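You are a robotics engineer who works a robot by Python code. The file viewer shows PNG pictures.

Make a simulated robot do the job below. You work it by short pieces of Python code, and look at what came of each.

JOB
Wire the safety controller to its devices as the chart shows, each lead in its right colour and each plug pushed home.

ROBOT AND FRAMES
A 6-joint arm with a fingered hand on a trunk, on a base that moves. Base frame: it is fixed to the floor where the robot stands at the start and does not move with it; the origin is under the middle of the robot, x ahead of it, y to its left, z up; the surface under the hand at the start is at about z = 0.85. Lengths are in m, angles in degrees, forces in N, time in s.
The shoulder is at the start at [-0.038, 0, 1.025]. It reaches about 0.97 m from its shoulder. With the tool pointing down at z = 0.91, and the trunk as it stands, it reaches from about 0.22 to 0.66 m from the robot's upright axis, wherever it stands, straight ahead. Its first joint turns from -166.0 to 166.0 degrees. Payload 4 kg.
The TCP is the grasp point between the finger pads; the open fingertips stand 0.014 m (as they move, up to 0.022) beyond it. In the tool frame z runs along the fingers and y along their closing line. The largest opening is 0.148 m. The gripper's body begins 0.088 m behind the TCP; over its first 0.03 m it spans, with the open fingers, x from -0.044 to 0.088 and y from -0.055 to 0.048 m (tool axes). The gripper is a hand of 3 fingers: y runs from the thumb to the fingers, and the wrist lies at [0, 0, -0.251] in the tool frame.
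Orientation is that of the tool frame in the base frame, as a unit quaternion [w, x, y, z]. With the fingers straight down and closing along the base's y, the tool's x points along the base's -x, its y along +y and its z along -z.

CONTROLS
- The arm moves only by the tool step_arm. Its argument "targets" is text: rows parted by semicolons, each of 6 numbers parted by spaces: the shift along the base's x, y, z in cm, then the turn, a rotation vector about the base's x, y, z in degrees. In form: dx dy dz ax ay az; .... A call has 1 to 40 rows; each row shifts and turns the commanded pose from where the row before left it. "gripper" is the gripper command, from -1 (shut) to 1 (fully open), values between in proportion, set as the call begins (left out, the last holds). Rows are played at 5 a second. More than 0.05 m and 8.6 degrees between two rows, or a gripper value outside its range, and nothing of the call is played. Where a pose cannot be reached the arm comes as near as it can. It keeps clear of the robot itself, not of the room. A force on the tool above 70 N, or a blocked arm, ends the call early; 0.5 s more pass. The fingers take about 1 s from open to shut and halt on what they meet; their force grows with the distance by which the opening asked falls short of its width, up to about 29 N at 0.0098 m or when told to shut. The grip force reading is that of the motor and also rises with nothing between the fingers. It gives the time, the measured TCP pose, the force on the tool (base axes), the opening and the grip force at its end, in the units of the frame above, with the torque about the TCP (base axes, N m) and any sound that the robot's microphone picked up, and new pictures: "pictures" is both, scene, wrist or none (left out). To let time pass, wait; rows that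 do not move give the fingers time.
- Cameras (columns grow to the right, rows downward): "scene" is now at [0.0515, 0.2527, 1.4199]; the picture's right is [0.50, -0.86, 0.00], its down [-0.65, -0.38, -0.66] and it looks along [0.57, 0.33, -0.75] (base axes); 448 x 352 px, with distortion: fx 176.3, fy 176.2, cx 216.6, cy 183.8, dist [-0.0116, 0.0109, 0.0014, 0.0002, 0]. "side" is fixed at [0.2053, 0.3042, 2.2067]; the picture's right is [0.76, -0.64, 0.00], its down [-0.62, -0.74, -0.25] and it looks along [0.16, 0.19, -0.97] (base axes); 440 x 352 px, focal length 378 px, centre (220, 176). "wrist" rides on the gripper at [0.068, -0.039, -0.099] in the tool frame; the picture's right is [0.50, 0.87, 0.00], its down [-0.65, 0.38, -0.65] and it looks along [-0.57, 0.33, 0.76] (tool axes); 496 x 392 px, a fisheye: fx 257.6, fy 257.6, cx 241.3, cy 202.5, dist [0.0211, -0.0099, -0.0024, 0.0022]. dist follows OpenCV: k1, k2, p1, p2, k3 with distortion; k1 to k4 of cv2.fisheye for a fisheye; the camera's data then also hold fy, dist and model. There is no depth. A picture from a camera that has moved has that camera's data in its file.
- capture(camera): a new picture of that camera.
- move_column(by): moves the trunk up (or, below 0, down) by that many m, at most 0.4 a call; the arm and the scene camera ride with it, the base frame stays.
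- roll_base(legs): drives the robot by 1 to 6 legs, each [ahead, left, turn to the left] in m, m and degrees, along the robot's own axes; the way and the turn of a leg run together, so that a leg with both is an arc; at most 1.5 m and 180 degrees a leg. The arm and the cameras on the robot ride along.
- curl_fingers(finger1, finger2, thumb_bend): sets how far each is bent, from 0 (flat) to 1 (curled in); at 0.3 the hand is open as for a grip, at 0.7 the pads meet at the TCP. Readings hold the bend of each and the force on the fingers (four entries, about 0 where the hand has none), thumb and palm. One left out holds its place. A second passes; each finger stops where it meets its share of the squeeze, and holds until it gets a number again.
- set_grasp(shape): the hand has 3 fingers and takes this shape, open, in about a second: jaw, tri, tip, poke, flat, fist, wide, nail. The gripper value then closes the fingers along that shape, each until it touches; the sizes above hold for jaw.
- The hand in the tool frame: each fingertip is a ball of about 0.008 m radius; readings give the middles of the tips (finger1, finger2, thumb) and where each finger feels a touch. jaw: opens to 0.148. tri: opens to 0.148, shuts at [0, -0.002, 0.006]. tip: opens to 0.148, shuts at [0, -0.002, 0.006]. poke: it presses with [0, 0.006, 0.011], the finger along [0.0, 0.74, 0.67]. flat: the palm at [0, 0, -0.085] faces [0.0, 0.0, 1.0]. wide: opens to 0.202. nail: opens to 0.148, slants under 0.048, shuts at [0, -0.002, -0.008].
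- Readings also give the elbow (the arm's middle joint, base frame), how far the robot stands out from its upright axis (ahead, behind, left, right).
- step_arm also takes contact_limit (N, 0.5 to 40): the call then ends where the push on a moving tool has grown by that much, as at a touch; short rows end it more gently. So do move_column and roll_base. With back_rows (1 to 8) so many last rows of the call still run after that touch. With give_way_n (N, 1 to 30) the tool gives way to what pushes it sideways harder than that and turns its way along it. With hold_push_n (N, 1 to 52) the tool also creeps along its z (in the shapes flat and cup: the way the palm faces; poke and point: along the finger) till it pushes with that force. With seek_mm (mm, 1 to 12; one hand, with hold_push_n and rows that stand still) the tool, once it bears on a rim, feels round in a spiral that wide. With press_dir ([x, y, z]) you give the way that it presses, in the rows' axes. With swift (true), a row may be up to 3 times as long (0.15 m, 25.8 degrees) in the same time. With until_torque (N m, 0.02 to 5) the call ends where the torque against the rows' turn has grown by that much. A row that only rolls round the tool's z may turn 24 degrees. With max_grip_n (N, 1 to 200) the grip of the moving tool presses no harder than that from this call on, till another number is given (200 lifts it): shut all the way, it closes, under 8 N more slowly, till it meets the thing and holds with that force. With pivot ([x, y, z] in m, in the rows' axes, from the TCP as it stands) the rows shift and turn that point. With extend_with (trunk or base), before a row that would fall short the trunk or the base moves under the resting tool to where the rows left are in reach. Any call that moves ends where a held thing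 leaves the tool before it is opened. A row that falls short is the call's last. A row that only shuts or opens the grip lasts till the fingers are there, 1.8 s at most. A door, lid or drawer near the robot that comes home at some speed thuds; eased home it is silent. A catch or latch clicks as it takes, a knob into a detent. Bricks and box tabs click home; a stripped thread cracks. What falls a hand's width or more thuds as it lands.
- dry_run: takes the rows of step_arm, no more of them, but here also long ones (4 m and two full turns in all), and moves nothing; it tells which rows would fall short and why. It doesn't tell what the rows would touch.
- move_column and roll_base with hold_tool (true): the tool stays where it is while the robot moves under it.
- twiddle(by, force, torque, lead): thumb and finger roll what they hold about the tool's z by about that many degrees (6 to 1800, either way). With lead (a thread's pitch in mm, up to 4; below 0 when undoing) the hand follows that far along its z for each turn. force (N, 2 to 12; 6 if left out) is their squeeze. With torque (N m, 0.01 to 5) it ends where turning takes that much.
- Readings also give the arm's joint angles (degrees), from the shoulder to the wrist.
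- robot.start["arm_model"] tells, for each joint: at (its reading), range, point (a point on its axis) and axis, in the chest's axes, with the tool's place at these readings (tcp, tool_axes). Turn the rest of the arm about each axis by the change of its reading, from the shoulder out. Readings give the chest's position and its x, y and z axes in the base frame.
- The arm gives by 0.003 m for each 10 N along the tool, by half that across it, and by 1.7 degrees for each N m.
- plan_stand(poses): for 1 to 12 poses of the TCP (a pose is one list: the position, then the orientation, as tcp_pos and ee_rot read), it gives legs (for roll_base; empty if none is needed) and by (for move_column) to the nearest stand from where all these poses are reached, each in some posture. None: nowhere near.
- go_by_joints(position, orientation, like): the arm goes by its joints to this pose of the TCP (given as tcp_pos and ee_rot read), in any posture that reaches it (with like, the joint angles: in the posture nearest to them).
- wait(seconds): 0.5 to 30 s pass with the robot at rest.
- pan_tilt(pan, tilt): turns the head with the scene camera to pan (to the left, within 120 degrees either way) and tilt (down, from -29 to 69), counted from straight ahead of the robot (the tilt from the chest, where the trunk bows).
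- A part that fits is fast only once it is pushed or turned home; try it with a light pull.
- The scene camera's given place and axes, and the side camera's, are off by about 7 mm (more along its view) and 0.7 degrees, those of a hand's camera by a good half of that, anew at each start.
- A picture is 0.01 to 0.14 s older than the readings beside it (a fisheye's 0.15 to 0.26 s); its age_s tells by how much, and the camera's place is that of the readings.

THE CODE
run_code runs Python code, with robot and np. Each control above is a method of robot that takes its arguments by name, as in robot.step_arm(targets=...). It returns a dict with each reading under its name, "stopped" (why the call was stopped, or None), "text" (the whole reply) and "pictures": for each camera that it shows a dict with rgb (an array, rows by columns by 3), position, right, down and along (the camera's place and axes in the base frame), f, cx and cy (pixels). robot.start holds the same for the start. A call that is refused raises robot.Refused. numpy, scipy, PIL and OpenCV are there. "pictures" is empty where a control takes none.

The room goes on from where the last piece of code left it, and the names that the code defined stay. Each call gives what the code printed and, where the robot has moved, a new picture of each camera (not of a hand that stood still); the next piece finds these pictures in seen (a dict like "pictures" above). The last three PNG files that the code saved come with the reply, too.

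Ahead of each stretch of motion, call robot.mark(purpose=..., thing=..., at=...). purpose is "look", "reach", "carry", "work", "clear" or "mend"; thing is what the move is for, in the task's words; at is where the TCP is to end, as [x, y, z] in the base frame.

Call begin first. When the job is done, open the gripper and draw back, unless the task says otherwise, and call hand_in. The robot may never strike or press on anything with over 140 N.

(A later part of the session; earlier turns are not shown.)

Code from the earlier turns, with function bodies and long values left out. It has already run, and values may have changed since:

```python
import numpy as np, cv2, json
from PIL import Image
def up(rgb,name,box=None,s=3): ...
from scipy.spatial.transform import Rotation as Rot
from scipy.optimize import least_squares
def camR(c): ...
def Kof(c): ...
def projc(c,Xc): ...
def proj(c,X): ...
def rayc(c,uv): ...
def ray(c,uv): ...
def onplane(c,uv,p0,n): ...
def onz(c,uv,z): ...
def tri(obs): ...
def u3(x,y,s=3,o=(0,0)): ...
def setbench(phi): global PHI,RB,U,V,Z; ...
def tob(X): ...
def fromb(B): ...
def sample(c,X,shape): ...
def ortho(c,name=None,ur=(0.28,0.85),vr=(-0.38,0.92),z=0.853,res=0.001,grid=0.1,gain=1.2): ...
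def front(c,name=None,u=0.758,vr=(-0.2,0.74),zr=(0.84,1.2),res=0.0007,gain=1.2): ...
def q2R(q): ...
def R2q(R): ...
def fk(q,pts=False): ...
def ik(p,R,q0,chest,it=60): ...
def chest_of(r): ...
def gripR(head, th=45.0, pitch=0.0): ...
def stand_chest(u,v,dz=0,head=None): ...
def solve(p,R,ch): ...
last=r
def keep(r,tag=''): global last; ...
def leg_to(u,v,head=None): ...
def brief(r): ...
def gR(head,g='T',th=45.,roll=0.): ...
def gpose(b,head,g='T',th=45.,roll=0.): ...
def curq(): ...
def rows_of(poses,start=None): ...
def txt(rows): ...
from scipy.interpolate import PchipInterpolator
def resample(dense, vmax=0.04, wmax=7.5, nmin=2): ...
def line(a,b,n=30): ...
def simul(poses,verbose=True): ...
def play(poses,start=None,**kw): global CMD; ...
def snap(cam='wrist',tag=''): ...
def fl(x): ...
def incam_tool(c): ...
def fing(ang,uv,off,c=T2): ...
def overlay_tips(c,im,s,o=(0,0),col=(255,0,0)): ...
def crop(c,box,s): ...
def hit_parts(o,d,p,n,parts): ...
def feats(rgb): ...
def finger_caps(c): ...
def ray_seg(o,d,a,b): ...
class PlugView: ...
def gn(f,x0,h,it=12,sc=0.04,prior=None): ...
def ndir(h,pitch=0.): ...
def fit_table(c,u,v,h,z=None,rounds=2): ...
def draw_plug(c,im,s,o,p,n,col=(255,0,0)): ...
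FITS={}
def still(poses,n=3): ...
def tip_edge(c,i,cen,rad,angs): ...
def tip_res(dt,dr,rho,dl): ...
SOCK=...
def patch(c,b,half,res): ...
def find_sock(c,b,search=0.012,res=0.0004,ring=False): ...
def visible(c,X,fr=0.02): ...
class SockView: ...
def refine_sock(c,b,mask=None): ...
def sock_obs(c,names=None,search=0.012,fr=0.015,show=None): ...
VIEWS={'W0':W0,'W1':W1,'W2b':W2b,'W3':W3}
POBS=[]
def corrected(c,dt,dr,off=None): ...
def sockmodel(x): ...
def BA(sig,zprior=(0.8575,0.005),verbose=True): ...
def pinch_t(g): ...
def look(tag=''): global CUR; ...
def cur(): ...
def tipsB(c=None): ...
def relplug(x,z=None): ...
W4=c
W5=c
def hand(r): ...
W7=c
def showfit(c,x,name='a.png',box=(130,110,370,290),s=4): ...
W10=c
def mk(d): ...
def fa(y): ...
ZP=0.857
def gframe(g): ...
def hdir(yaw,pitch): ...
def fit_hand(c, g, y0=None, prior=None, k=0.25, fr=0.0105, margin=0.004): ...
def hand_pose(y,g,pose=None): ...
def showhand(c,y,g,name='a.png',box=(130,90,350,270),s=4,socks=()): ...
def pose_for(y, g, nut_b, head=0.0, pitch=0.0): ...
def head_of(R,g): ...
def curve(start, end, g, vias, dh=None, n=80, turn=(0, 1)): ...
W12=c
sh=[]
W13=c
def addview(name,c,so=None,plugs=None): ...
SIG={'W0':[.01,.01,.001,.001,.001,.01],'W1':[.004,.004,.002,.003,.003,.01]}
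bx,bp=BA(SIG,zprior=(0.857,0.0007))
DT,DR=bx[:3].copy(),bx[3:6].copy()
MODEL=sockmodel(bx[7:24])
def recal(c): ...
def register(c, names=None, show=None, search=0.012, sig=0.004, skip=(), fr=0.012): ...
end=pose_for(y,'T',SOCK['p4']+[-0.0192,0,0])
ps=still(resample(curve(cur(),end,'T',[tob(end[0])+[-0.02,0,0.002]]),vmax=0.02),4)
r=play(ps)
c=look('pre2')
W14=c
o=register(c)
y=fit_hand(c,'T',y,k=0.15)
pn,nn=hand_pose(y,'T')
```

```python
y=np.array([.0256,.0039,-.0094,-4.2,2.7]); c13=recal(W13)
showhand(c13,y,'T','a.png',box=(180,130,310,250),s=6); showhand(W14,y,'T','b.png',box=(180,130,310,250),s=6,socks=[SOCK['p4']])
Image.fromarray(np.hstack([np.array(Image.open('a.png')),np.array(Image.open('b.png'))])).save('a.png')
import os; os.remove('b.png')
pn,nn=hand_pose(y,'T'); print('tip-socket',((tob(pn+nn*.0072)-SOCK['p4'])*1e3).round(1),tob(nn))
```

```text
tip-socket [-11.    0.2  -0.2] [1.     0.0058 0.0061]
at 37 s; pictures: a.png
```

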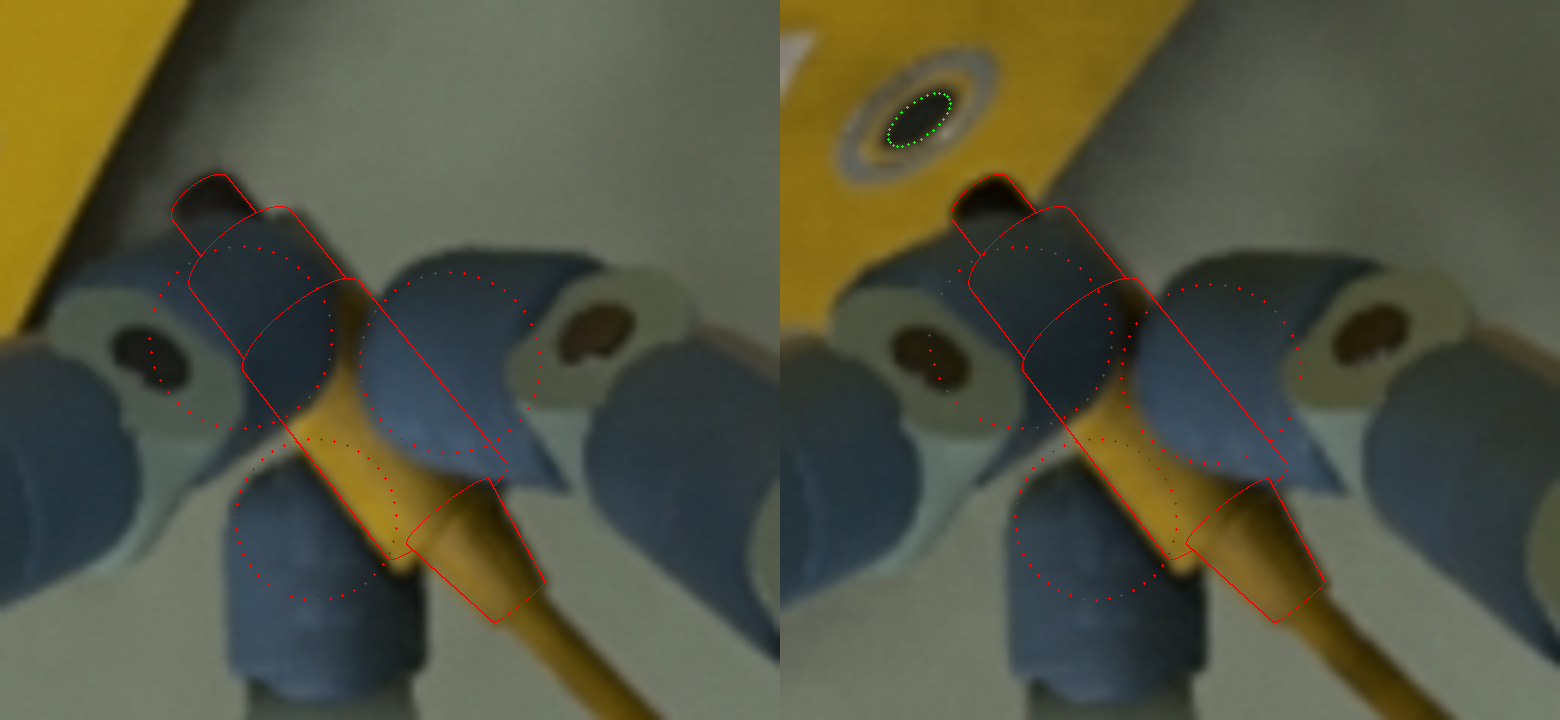

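```python
p,R=cur(); p_pre=p.copy()
robot.mark(purpose="work",thing="yellow plug into port 4",at=fl(p+U*0.019))
ps=[(p+U*0.002*(i+1),R) for i in range(10)]
r=play(ps,contact_limit=3); print(r['text'].split('\n')[-1]); hand(r)
r=keep(robot.wait(seconds=0.5)); brief(r); hand(r)
c=look('push1'); W15=c; o=register(c); print('moved',(tob(c['tcp']-p_pre)*1e3).round(1))
pn,nn=hand_pose(y,'T'); print('tip-socket',((tob(pn+nn*.0072)-SOCK['p4'])*1e3).round(1))
showhand(c,y,'T','a.png',box=(170,120,320,260),s=6,socks=[SOCK['p4']])
```

```text
t 39.3 stop stopped in row 8: the force on the tool changed by as much as was asked; the commanded pose now lies on the row's line, as far along as the tool got tcpB [0.7201 0.3332 0.9234] F [-0.1  0.6 -0.3] J [-26.4, 28.1, 91.2, -61.8, 20.3, -106.1]
  off [-9.8 -2.1 -1.5] mm [0.11 0.44 0.03] deg
stopped in row 8: the force on the tool changed by as much as was asked; the commanded pose now lies on the row's line, as far along as the tool got
open 0.0033 grip 9.3 bend [0.71, 0.62, 0.68] ff [9.0, 10.0, 0.0, 0.0, 0.0, 0.0] tips [[0.0044, 0.0049, 0.0046], [-0.0193, 0.0076, 0.0093], [-0.0005, -0.0119, 0.006]] touch [[0.001, 0.006, 0.0071], [-0.0142, 0.0071, 0.009], None] tq [0.0, 0.0, -0.01]
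t 39.8 stop None tcpB [0.7201 0.3332 0.9234] F [-1.7 -1.  -1.2] J [-26.5, 28.1, 91.2, -61.8, 20.4, -106.1]
open 0.0033 grip 9.3 bend [0.71, 0.62, 0.68] ff [9.0, 9.9, 0.0, 0.0, 0.0, 0.0] tips [[0.0044, 0.0049, 0.0046], [-0.0193, 0.0076, 0.0093], [-0.0005, -0.0119, 0.006]] touch [[0.0006, 0.0062, 0.0065], [-0.0137, 0.0077, 0.0095], None] tq [0.04, -0.02, 0.0]
  panel shift [-7.   1.1  8. ] {'p5': 4.9, 'p6': 3.2, 'send': 0.9}
moved [11.2 -0.4 -1.5]
tip-socket [ 5.5  0.4 -9.3]
at 40 s; pictures: scene, wrist, side, a.png
```

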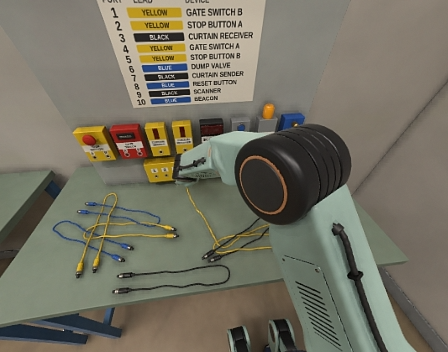

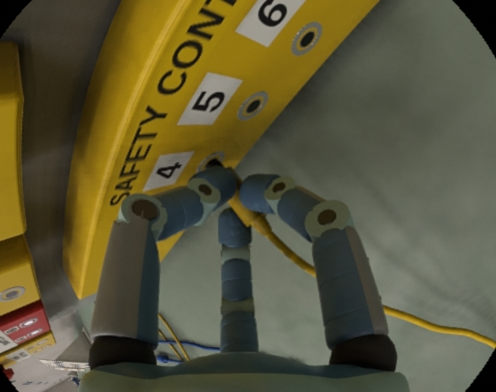

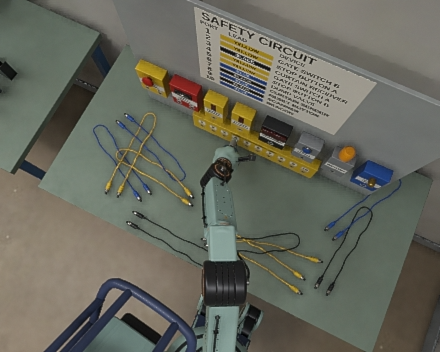

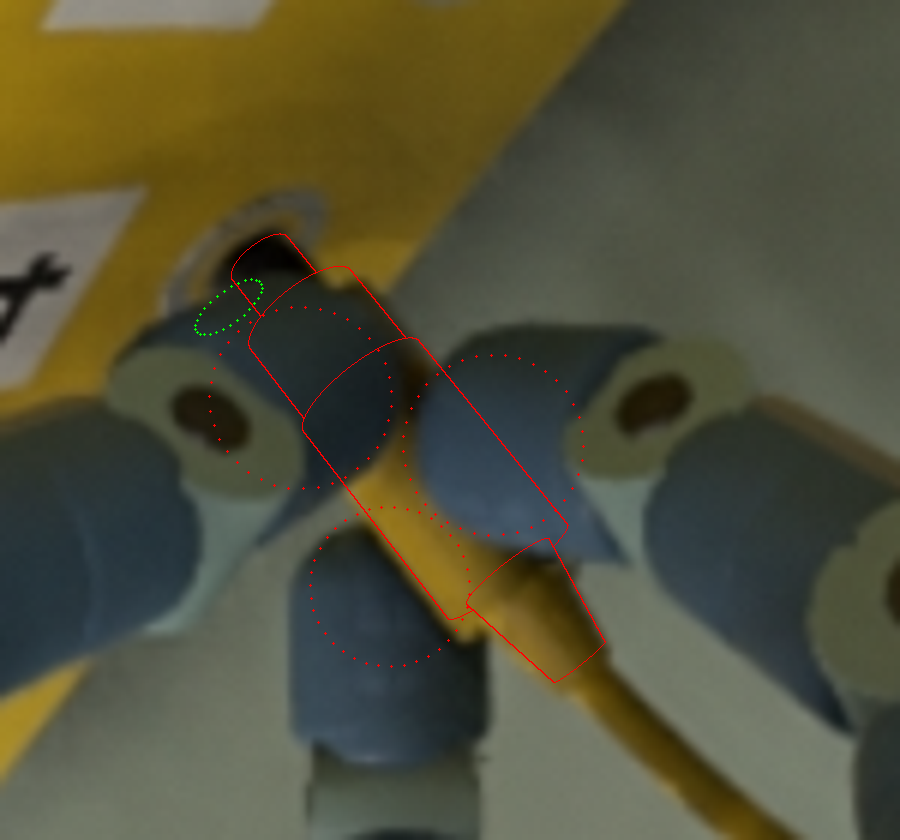

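```python
PLUGGED={}
def register(c,names=None,show=None,search=0.005,sig=0.002,skip=(),fr=0.012,maxang=76,verbose=True):
    o={}
    for k in(names or SOCK):
        if k in skip or k in PLUGGED: continue
        X=fromb(SOCK[k]); d=X-c['position']; ang=np.degrees(np.arccos(d@U/np.linalg.norm(d)))
        if ang>maxang or np.linalg.norm(d)>0.42 or not visible(c,X,fr): continue
        b,s=find_sock(c,SOCK[k],search,ring=(k=='scan')); b,e=refine_sock(c,b)
        if s>16 and e<0.025 and np.abs(b-SOCK[k]).max()<search+0.001: o[k]=(b,s,proj(c,fromb(b))[0],e)
    if not o: print('  no sockets seen'); return o
    d0=SOCK['p5']-MODEL['p5']
    while True:
        X=np.array([MODEL[k] for k in o]); uv=np.array([v[2] for v in o.values()])
        d=least_squares(lambda d:np.r_[((proj(c,fromb(X+d))-uv)/0.4).ravel(),(d-d0)/sig],d0,x_scale=1e-3,loss='soft_l1').x
        er=np.linalg.norm(proj(c,fromb(X+d))-uv,axis=1)
        if er.max()<1.3 or len(o)<2: break
        o.pop(list(o)[er.argmax()])
    for k in SOCK: SOCK[k]=MODEL[k]+d
    if verbose: print('  panel shift',(d*1e3).round(1),{k:float(e.round(1)) for k,e in zip(o,er)})
    return o
for k in SOCK: SOCK[k]=MODEL[k]+np.array([-1.7,1.8,0.5])*1e-3
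o14=register(W14); o=register(W15)
pn,nn=hand_pose(y,'T'); print('tip-socket',((tob(pn+nn*.0072)-SOCK['p4'])*1e3).round(1))
im=crop(W15,(190,140,250,190),16); im=np.clip(255*(im/255.)**0.6,0,255).astype(np.uint8); an=np.linspace(0,6.283,30)
for rad in(.0038,.01):
  for p_ in proj(W15,fromb(SOCK['p4']+rad*np.c_[0*an,np.cos(an),np.sin(an)])): cv2.circle(im,(int((p_[0]-190+.5)*16),int((p_[1]-140+.5)*16)),2,(0,255,0),-1)
draw_plug(W15,im,16,(190,140),pn,nn); Image.fromarray(im).save('a.png')
print([ (proj(W15,fromb(SOCK['p4']+0.001*e))-proj(W15,fromb(SOCK['p4'])))[0] for e in np.eye(3)])
```

```text
panel shift [-1.7  1.8  0.5] {'p4': 0.5, 'p5': 0.1, 'p6': 0.2, 'send': 0.2}
  panel shift [-1.6  1.9  0.3] {'p5': 0.2, 'p6': 0.1, 'send': 0.0}
tip-socket [ 0.1 -0.3 -1.7]
[array([-0.9363, -1.1968]), array([-0.8048,  1.1419]), array([-1.1282,  0.1911])]
at 40 s; pictures: a.png
```

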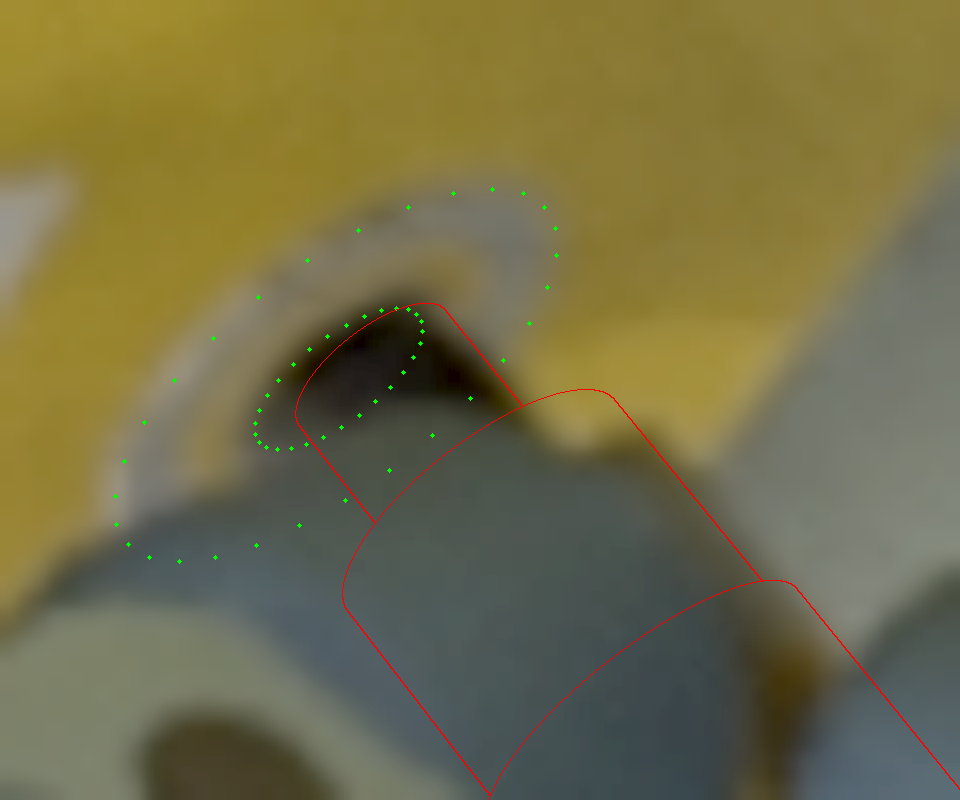

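```python
p,R=cur()
ps=[(p+Z*0.0014,R)]+[(p+Z*0.0014+U*0.002*(i+1),R) for i in range(8)]
r=play(ps,contact_limit=12); print(r['text']); 
r=keep(robot.wait(seconds=0.5)); brief(r); hand(r)
c=look('push2'); W16=c; o=register(c); print('moved',(tob(c['tcp']-p_pre)*1e3).round(1))
pn,nn=hand_pose(y,'T'); print('tip-socket',((tob(pn+nn*.0072)-SOCK['p4'])*1e3).round(1))
def showsock(c,k,pose=None,name='a.png',box=(170,120,320,260),s=6,gam=0.7):
    im=crop(c,box,s); im=np.clip(255*(im/255.)**gam,0,255).astype(np.uint8); an=np.linspace(0,6.283,30)
    for rad in(.0038,.01):
        for p_ in proj(c,fromb(SOCK[k]+rad*np.c_[0*an,np.cos(an),np.sin(an)])): cv2.circle(im,(int((p_[0]-box[0]+.5)*s),int((p_[1]-box[1]+.5)*s)),1,(0,255,0),-1)
    draw_plug(c,im,s,box[:2],*(pose or (fromb(SOCK[k]),U))); 
    if name: Image.fromarray(im).save(name)
    return im
showsock(c,'p4');
```

```text
t 42.3 stop stopped in row 9: the held thing left the tool; the commanded pose is now the measured one tcpB [0.7344 0.3344 0.9261] F [-4.4  0.2 -0.4] J [-25.9, 29.5, 88.0, -57.2, 20.9, -111.2]
  off [-2.8 -0.4  1.3] mm [0.05 0.03 0.09] deg
time: 42.3
tcp_pos: [0.5285, 0.6098, 0.9261]
ee_rot: [-0.313, 0.804, -0.474, 0.179]
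ft_force: [-4.1, -1.7, -0.4]
torque: [0.0, 0.0, -0.01]
opening: 0.0033
grip_force: 1.5
shape: fingers
bend: [0.69, 0.71, 0.69]
finger forces: [0.0, 0.0, 0.0, 0.0, 3.8, 0.0]
fingertips: [[0.0081, 0.0048, 0.0053], [-0.0049, 0.0037, 0.0042], [0.0003, -0.0115, 0.0053]]
touch: [-, -, [0.0033, -0.018, 0.0101]]
joint angles: [-25.9, 29.5, 0.0, 88.0, -57.2, 20.9, -111.2]
elbow: [0.2041, 0.2901, 1.2862]
joints allow a turn about the tool's z of: [280.0, -60.0]
trunk travel left (down, up): [-0.175, 0.142]
robot x, y, heading: [0.0529, 0.1137, 25.1]
stands out: [0.664, 0.313, 0.345, 0.26]
chest position: [-0.0078, 0.0839, 1.0303]
chest axes: [[0.8902, 0.4154, -0.1871], [-0.4229, 0.9062, 0.0], [0.1696, 0.0791, 0.9823]]
head pan, tilt: [-8.1, 45.0]
stopped in row 9: the held thing left the tool; the commanded pose is now the measured one
t 43.0 stop None tcpB [0.7342 0.3346 0.9261] F [-4.  -0.5 -0.1] J [-25.9, 29.5, 88.1, -57.3, 20.9, -111.2]
open 0.0037 grip 2.2 bend [0.69, 0.71, 0.67] ff [0.0, 0.1, 0.0, 0.1, 4.3, 0.0] tips [[0.0086, 0.0044, 0.0068], [-0.0039, 0.0038, 0.0027], [0.0001, -0.0126, 0.0055]] touch [None, None, [0.0038, -0.0195, 0.01]] tq [0.02, -0.01, -0.01]
  panel shift [-0.5  1.6  1.8] {'p5': 0.2, 'p6': 0.2}
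moved [25.4 -0.2  3. ]
tip-socket [13.1  0.2  1.2]
at 44 s; pictures: scene, wrist, side, a.png
```

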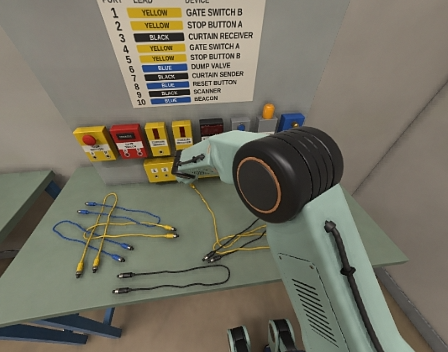

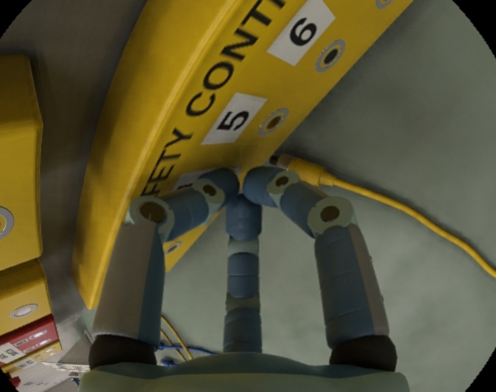

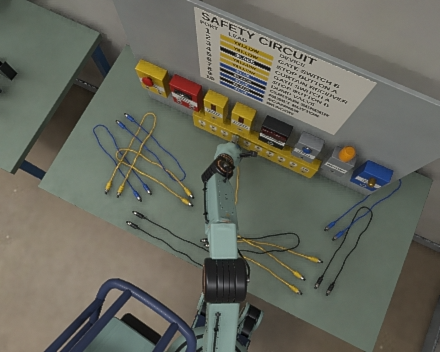

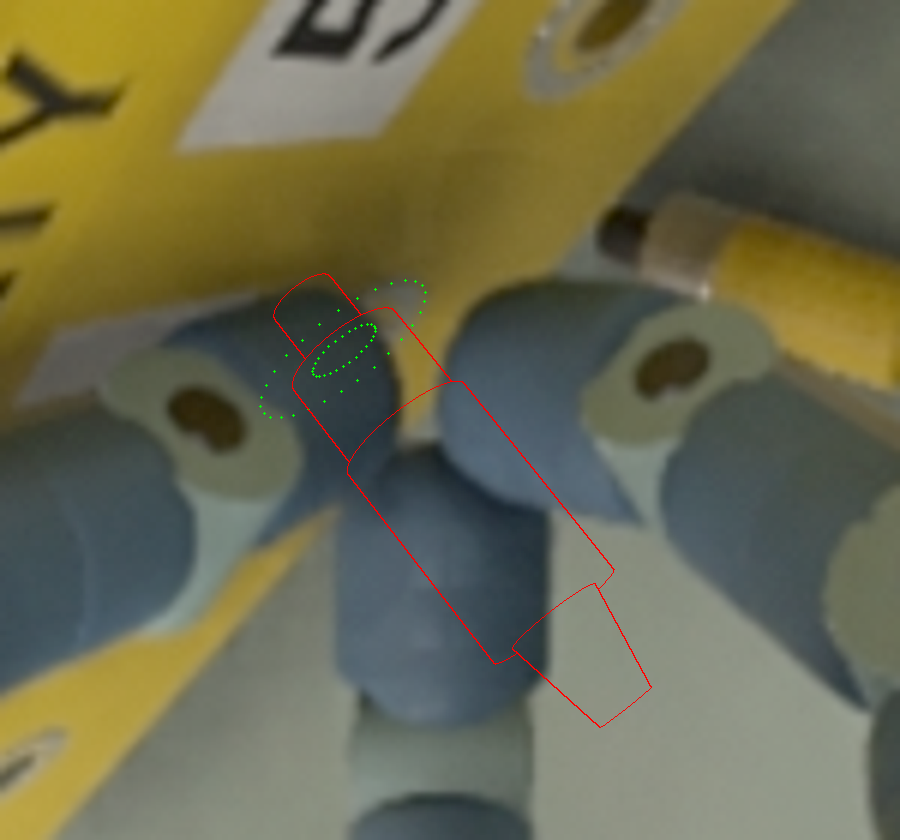

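```python
p,R=cur()
robot.mark(purpose="mend",thing="yellow lead's plug for port 4",at=fl(fromb([.70,.33,.868])))
ps=still([(p-U*d-Z*dz,R) for d,dz in((.006,0),(.018,0),(.03,.004),(.036,.008))],3)
r=play(ps,gripper=-0.6); hand(r); c=look('drop'); W17=c; o=register(c)
ortho(c,'a.png',ur=(0.6,0.78),vr=(0.22,0.42),z=ZP,res=0.00025,grid=0.02,gain=1.5);
```

```text
t 45.7 stop None tcpB [0.7004 0.3346 0.9181] F [0.2 0.9 0.5] J [-27.5, 26.2, 96.0, -69.5, 20.0, -97.3]
  off [ 1.1 -0.4 -1.8] mm [0.07 0.01 0.14] deg
open 0.0313 grip 0.0 bend [0.62, 0.62, 0.61] ff [0.1, 0.1, 0.1, 0.0, 0.1, 0.0] tips [[0.0207, 0.0099, 0.0064], [-0.0187, 0.0108, 0.0058], [-0.0001, -0.0228, 0.0048]] touch None tq [0.03, -0.04, 0.0]
  panel shift [-0.1  1.4  0. ] {'p4': 0.3, 'p5': 0.1, 'p6': 0.3}
at 46 s; pictures: scene, wrist, side, a.png
```

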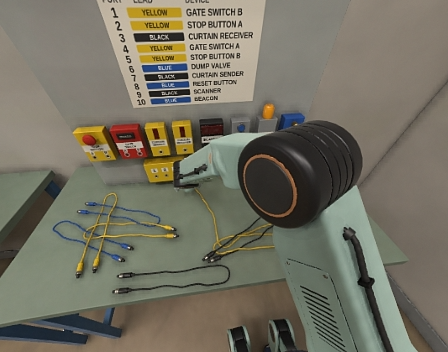

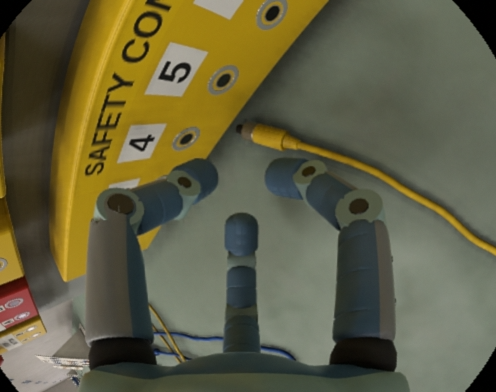

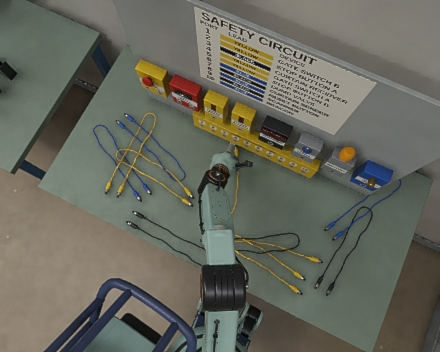

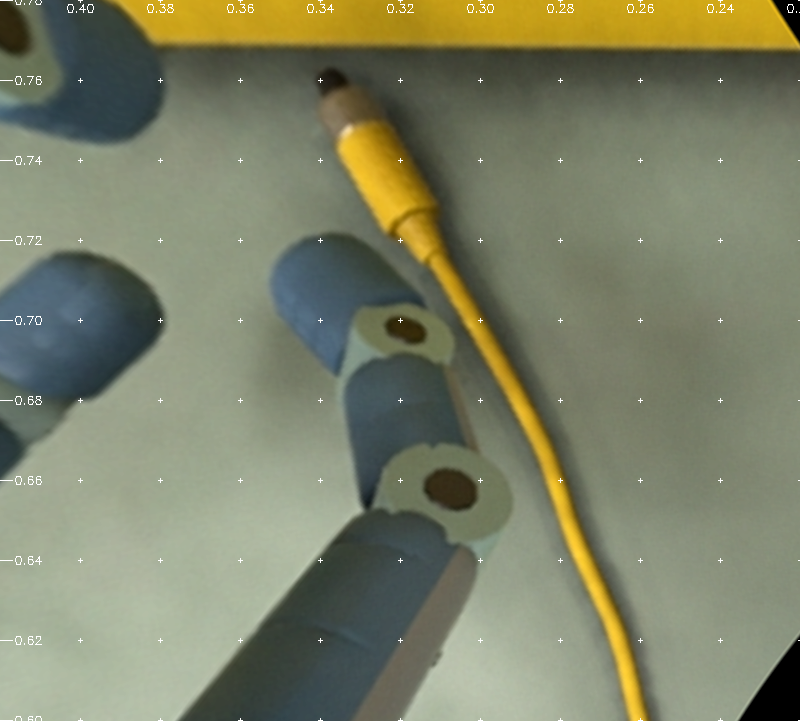

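```python
x,e=fit_table(W17,.737,.323,28,rounds=3); print(x,e)
n=ndir(x[2]); o_=fromb([x[0],x[1],ZP])+n*.021; b=tob(o_-n*0.0405)
tgt=gpose([b[0],b[1],0.872],x[2],'T')
ps=still(resample(curve(cur(),tgt,'T',[tob(tgt[0])+[-0.006,0,0.015]],turn=(0,.8)),vmax=0.02),3); simul(ps)
r=play(ps,gripper=-0.64); hand(r); c=look('h4'); x,e=fit_table(c,*x); print(x,e); print(relplug(x)); showfit(c,x,box=(130,90,370,290))
```

```text
[ 0.7351  0.3229 30.7243] 0.0413749617971281
rows 9 endJ [ -16.   29.   98.  -83.   -8. -110.] margin [138.  89.  48.  78.  98.  62.] min|J6| 3 err 0.0000 wrist umax 0.567
t 49.7 stop None tcpB [0.7186 0.3133 0.8834] F [-0.1  0.4 -0.1] J [-15.8, 29.1, 97.9, -83.5, -8.3, -109.0]
  off [-1.4 -0.6  0.4] mm [ 0.1   0.16 -0.13] deg
open 0.0263 grip 0.1 bend [0.63, 0.63, 0.63] ff [0.0, 0.0, 0.0, 0.0, 0.0, 0.0] tips [[0.018, 0.0103, 0.0065], [-0.0179, 0.0107, 0.0059], [0.0008, -0.0202, 0.0059]] touch None tq [-0.01, -0.01, -0.01]
[ 0.7327  0.3227 29.4269] 0.07041193315965714
[[-41.  -17.4  13.9]
 [-42.4  18.5  14.1]
 [-20.1   0.1  35.8]]
at 50 s; pictures: scene, wrist, side, a.png
```

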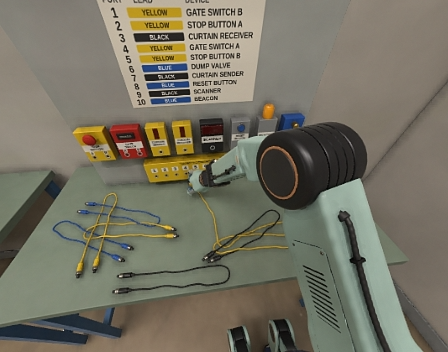

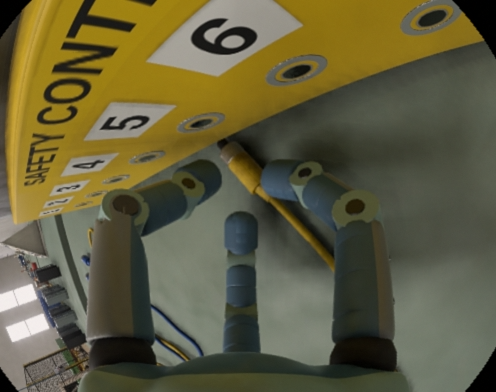

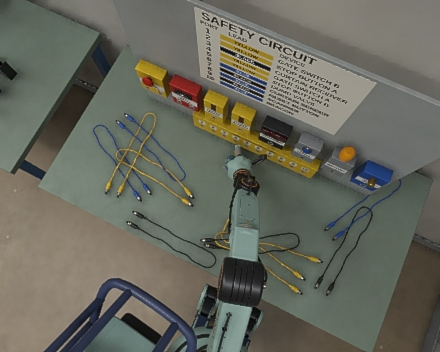

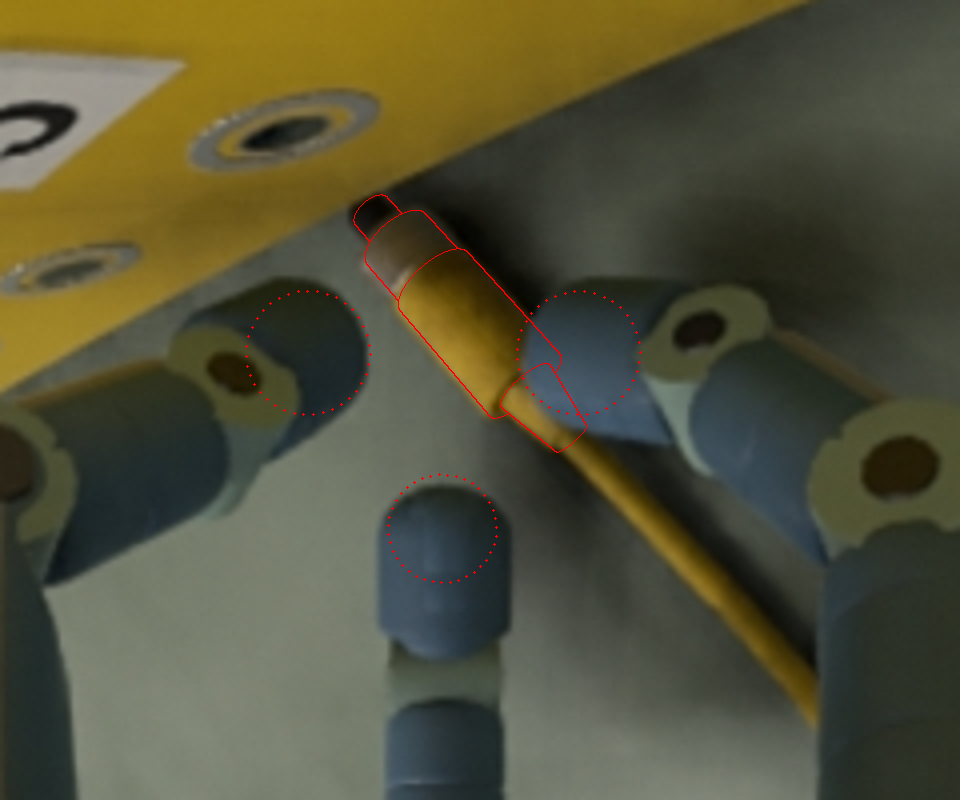

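```python
p,R=cur()
ps=[(p-Z*d,R) for d in(.005,.010,.014,.0165,.0165,.0165)]
r=play(ps); hand(r); c=look('down'); x,e=fit_table(c,*x); print(x,e); print(relplug(x)); showfit(c,x,'a.png',box=(160,110,340,270))
r=keep(robot.curl_fingers(finger1=0.72,finger2=0.72)); brief(r); hand(r); print(r['stopped'])
r=keep(robot.wait(seconds=0.5)); hand(r)
c=look('bootpinch'); W18=c; x2,e=fit_table(c,*x); print(x2,e); print(relplug(x2)); showfit(c,x2,'b.png',box=(160,110,340,270))
Image.fromarray(np.hstack([np.array(Image.open('a.png')),np.array(Image.open('b.png'))])).save('a.png'); os.remove('b.png')
```

```text
t 51.4 stop None tcpB [0.7177 0.3114 0.8686] F [-0.1 -0.2  7.1] J [-15.7, 30.6, 98.2, -71.1, -8.8, -121.5]
  off [ 0.6 -3.2  2.3] mm [ 0.07 -0.12 -0.06] deg
open 0.0265 grip 0.0 bend [0.64, 0.64, 0.63] ff [4.6, 2.5, 0.0, 0.1, 0.0, 0.1] tips [[0.0173, 0.0086, 0.0046], [-0.0182, 0.0086, 0.0052], [0.0008, -0.0202, 0.0059]] touch [[0.0164, 0.0133, 0.0142], [-0.0155, 0.0115, 0.0136], None] tq [-0.05, -0.01, 0.0]
[ 0.7328  0.3222 30.8274] 0.06809226068149792
[[-42.4 -16.9   1.7]
 [-41.9  18.6   1.3]
 [-21.1  -0.5  21.1]]
t 52.3 stop None tcpB [0.7176 0.3136 0.8681] F [-1.2  0.3  4.6] J [-15.7, 30.7, 98.2, -71.0, -8.9, -121.6]
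open 0.0121 grip 5.7 bend [0.67, 0.69, 0.63] ff [6.8, 5.7, 0.1, 0.0, 0.0, 0.0] tips [[0.0117, 0.0033, 0.0082], [-0.0071, 0.004, 0.0079], [0.0008, -0.0202, 0.0059]] touch [[0.0074, 0.0051, 0.0117], [-0.0025, 0.0032, 0.0108], None] tq [0.02, -0.03, -0.02]
None
open 0.0121 grip 5.7 bend [0.67, 0.69, 0.63] ff [6.8, 5.7, 0.1, 0.0, 0.0, 0.0] tips [[0.0117, 0.0033, 0.0082], [-0.0071, 0.004, 0.0079], [0.0008, -0.0202, 0.0059]] touch [[0.0066, 0.0049, 0.0127], [-0.0025, 0.0044, 0.0109], None] tq [0.03, -0.01, -0.04]
[ 0.7373  0.3241 39.3296] 0.07010023906460415
[[-40.8  -7.8   2.3]
 [-38.7  10.9   2.1]
 [-24.4   0.6  20.6]]
at 54 s; pictures: scene, wrist, side, a.png
```

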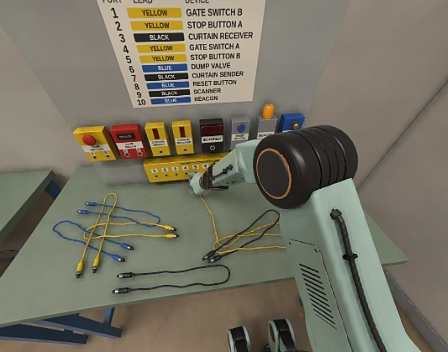

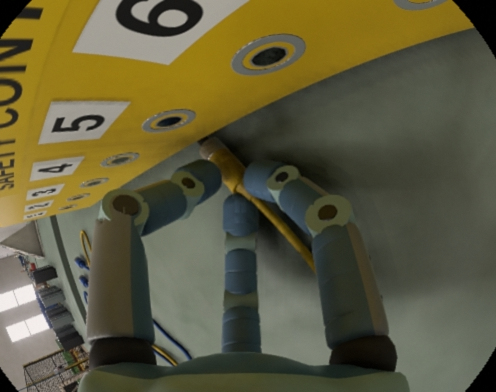

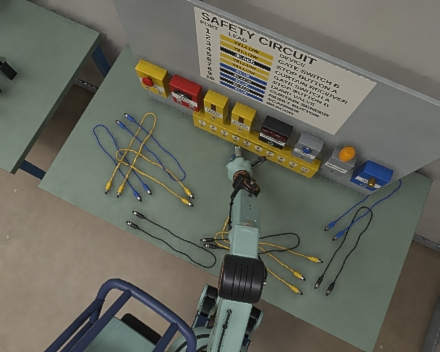

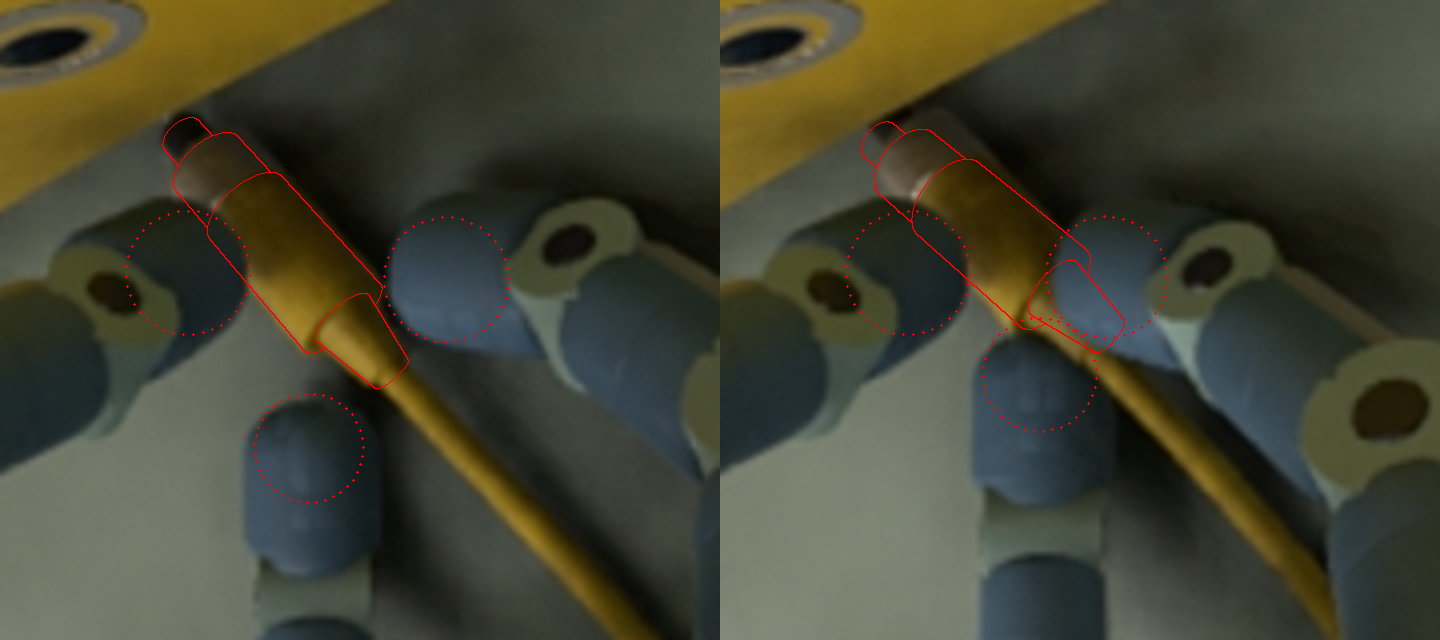

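```python
r=keep(robot.curl_fingers(finger1=0.76,finger2=0.76)); brief(r); hand(r); print(r['stopped'])
p,R=cur()
robot.mark(purpose="carry",thing="yellow lead's plug for port 4",at=fl(fromb([.715,.342,.925])))
def rz(a): return Rot.from_euler('z',a,degrees=True).as_matrix()
end=gpose([0.66,0.335,0.915],0,'T')
ps=still(resample(curve(cur(),end,'T',[tob(p)+[-0.012,-0.004,0.005],tob(p)+[-0.035,-0.002,0.018]],turn=(.2,1)),vmax=0.015,wmax=5),4); simul(ps)
r=play(ps); hand(r); c=look('lift2'); W19=c; o=register(c)
G=gframe('T'); mid=G.T@c['tips'][:2].mean(0)
y=fit_hand(c,'T',np.r_[mid+[.039,0,-.002],0,0],k=0.12); showhand(c,y,'T','a.png',s=5,socks=[SOCK['p4']])
```

```text
t 56.0 stop None tcpB [0.7184 0.3145 0.8646] F [-0.1 -0.3  0.5] J [-15.6, 30.9, 98.1, -71.1, -8.8, -121.6]
open 0.01 grip 3.9 bend [0.69, 0.69, 0.63] ff [3.8, 3.9, 0.0, 0.1, 0.0, 0.0] tips [[0.009, 0.0017, 0.006], [-0.0102, 0.0032, 0.0064], [0.0008, -0.0202, 0.0059]] touch [[0.0031, 0.0029, 0.0081], [-0.0054, 0.0035, 0.0075], None] tq [-0.05, -0.04, -0.03]
None
rows 13 endJ [ -32.   22.  104.   95.  -26. -256.] margin [132.  88.  39.  69.  89. -84.] min|J6| 7 err 0.0000 wrist umax 0.561
t 57.3 stop None tcpB [0.6867 0.3095 0.882 ] F [ 0.7  1.1 -0.5] J [-18.6, 25.4, 105.6, -15.4, -5.9, -170.3]
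  off [ 24.7 -25.5 -44. ] mm [ 0.4  0.5 23.8] deg
open 0.01 grip 4.0 bend [0.69, 0.69, 0.63] ff [3.8, 3.8, 0.0, 0.0, 0.1, 0.1] tips [[0.009, 0.0017, 0.006], [-0.0102, 0.0032, 0.0064], [0.0008, -0.0202, 0.0059]] touch [[0.0032, 0.0034, 0.0081], [-0.0052, 0.0025, 0.0077], None] tq [-0.01, -0.02, -0.02]
  panel shift [-1.9  1.  -0.1] {'p1': 0.8, 'p2': 0.2, 'p3': 0.2, 'p4': 0.1, 'p5': 0.4}
  in hand: nut [42.8  3.4 -8.9] yaw,pitch [1.4 0.6] ahead of tips 40.1 axis off tips [ 1.8 -3.2] tip [50.   3.5 -8.8] e 0.023
at 57 s; pictures: scene, wrist, side, a.png
```

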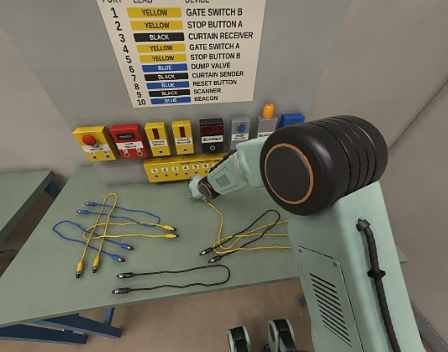

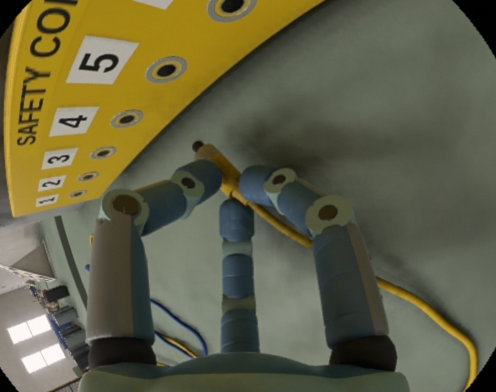

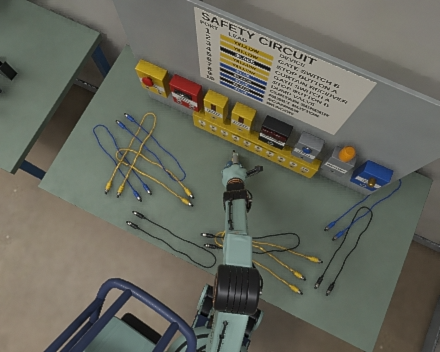

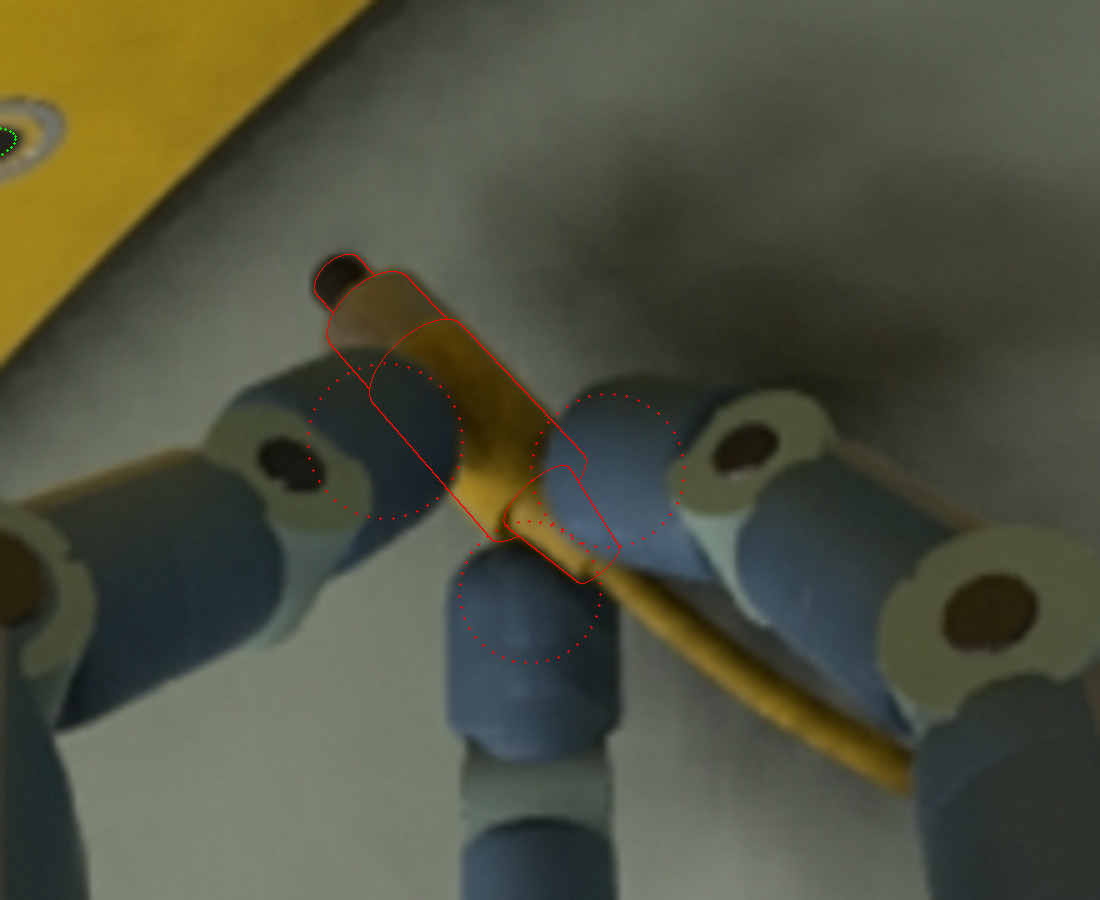

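```python
print(r['text'].split('\n')[-2:])
def ikpos(p,q,ch,it=30):
    pc=ch[1].T@(p-ch[0]); q=np.array(q,float)
    for i in range(it):
        pp,RR,PP,AX=fk(q,True); e=pc-pp
        if np.linalg.norm(e)<1e-6: break
        J=np.cross(AX[:3],pp-PP[:3]).T; q[:3]+=J.T@np.linalg.solve(J@J.T+1e-5*np.eye(3),e)
    return q
def wfk(q,ch): p,R=fk(q); return ch[1]@p+ch[0],ch[1]@R
def jcurve(end,qend,vias=(),knots=None,n=80,start=None):
    # TCP on a smooth curve, wrist joints through knots [(t,J5,J6,J7)...] in degrees
    ch=chest_of(last); start=start or cur(); q0=curq(); q0,_=ik(start[0],start[1],q0,ch,it=3) if abs(q0[4])>0.3 else (q0,0)
    pts=np.array([tob(start[0])]+[np.array(v,float) for v in vias]+[tob(end[0])]); s=np.r_[0,np.cumsum(np.linalg.norm(np.diff(pts,axis=0),axis=1)+1e-6)]; s/=s[-1]; f=PchipInterpolator(s,pts)
    K=np.array([[0,*np.degrees(q0[3:])]]+list(knots or [])+[[1,*np.degrees(qend[3:])]]); g=PchipInterpolator(K[:,0],np.radians(K[:,1:])); q=q0.copy(); out=[]
    for t in np.linspace(0,1,n):
        q[3:]=g(t); q=ikpos(fromb(f(t)),q,ch); out.append((fromb(f(t)),wfk(q,ch)[1]))
    e0=Rot.from_matrix(start[1]@out[0][1].T).as_rotvec(); e1=Rot.from_matrix(end[1]@out[-1][1].T).as_rotvec()
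    return [(p,Rot.from_rotvec(e0*(1-t)+e1*t).as_matrix()@R) for (p,R),t in zip(out,np.linspace(0,1,n))]
def check(ps):
    Q,mg,e=simul(ps); t=robot.dry_run(targets=txt(rows_of(ps)[:40]))['text']; ok=t.startswith('every row is in reach')
    if not ok: print(t[:600])
    return ok
def tilt_of(R): return np.degrees(np.arccos(-R[2,2]))
end=pose_for(y,'T',SOCK['p4']+[-0.03,0,0.002]); qe,e=ik(*end,np.radians([-30,25,100,-80,22,-90]),chest_of(last)); print(np.degrees(qe),e)
dn=jcurve(end,qe,vias=[(0.672,0.312,0.905),(0.672,0.33,0.925)],knots=[(0.4,-85,-6,-100),(0.65,-85,8,-97)])
ps=still(resample(dn,vmax=0.008,wmax=3.5),4); ok=check(ps); print(ok)
print(np.array([[*tob(hand_pose(y,'T',p)[0]),tilt_of(p[1]),head_of(p[1],'T')] for p in ps]).round(3))
```

```text
['chest axes: [[0.8901, 0.4154, -0.1877], [-0.4229, 0.9062, 0.0], [0.1701, 0.0793, 0.9822]]', 'head pan, tilt: [-8.1, 45.0]']
[-31.3246  24.6602  99.3146 -78.7721  27.0121 -81.9175] 1.3628258033889768e-06
rows 18 endJ [-31.  25.  99. -79.  27. -82.] margin [133.  93.  41.  78.  88.  13.] min|J6| 2 err 0.0000 wrist umax 0.525
True
[[ 0.72   0.33   0.877 44.497 24.49 ]
 [ 0.715  0.332  0.882 43.893 25.799]
 [ 0.71   0.333  0.888 43.132 26.476]
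 [ 0.709  0.334  0.895 43.055 25.565]
 [ 0.709  0.335  0.901 42.847 23.435]
 [ 0.71   0.336  0.905 42.708 21.603]
 [ 0.711  0.339  0.909 42.924 19.375]
 [ 0.712  0.341  0.913 43.291 16.192]
 [ 0.713  0.341  0.915 43.52  12.862]
 [ 0.714  0.341  0.915 43.673  9.581]
 [ 0.716  0.341  0.915 43.869  6.358]
 [ 0.719  0.341  0.916 44.076  3.18 ]
 [ 0.722  0.34   0.916 44.272  0.032]
 [ 0.723  0.34   0.916 44.353 -1.377]
 [ 0.723  0.34   0.916 44.353 -1.377]
 [ 0.723  0.34   0.916 44.353 -1.377]
 [ 0.723  0.34   0.916 44.353 -1.377]
 [ 0.723  0.34   0.916 44.353 -1.377]]
at 57 s; pictures: scene, wrist, side
```

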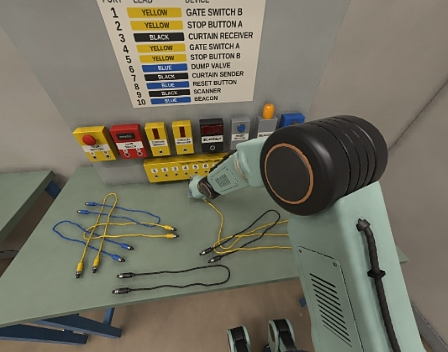

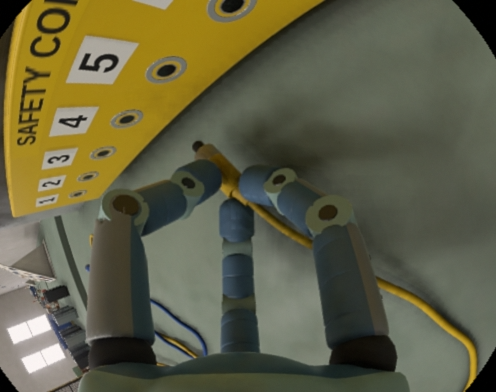

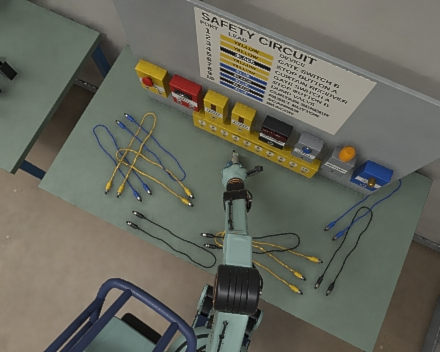

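```python
r=play(ps); hand(r); c=look('pre3'); W20=c; o=register(c)
y_=fit_hand(c,'T',y,k=0.12); showhand(c,y_,'T','a.png',s=5,socks=[SOCK['p4']])
pn,nn=hand_pose(y_,'T'); print('tip-socket',((tob(pn+nn*.0072)-SOCK['p4'])*1e3).round(1),tob(nn))
```

```text
t 60.9 stop None tcpB [0.6812 0.3372 0.9248] F [0.2 0.6 0.3] J [-31.4, 25.0, 99.0, -79.2, 27.5, -81.6]
  off [ 1.2 -0.7 -0.7] mm [-0.31 -0.19 -0.08] deg
open 0.01 grip 3.9 bend [0.7, 0.69, 0.63] ff [3.7, 3.8, 0.0, 0.1, 0.0, 0.0] tips [[0.009, 0.0017, 0.006], [-0.0102, 0.0032, 0.0064], [0.0008, -0.0202, 0.0059]] touch [[0.003, 0.0033, 0.0082], [-0.005, 0.0027, 0.0082], None] tq [-0.01, 0.0, -0.01]
  panel shift [-2.1  2.4  0.3] {'p3': 0.2, 'p4': 0.1, 'p5': 0.2, 'gateA': 0.1, 'gateB': 0.1}
  in hand: nut [43.1  4.8 -8.4] yaw,pitch [3.5 0.3] ahead of tips 40.4 axis off tips [ 1.7 -2.5] tip [50.3  5.2 -8.4] e 0.096
tip-socket [-22.5   1.6   1.4] [ 0.9994  0.035  -0.0017]
at 61 s; pictures: scene, wrist, side, a.png
```

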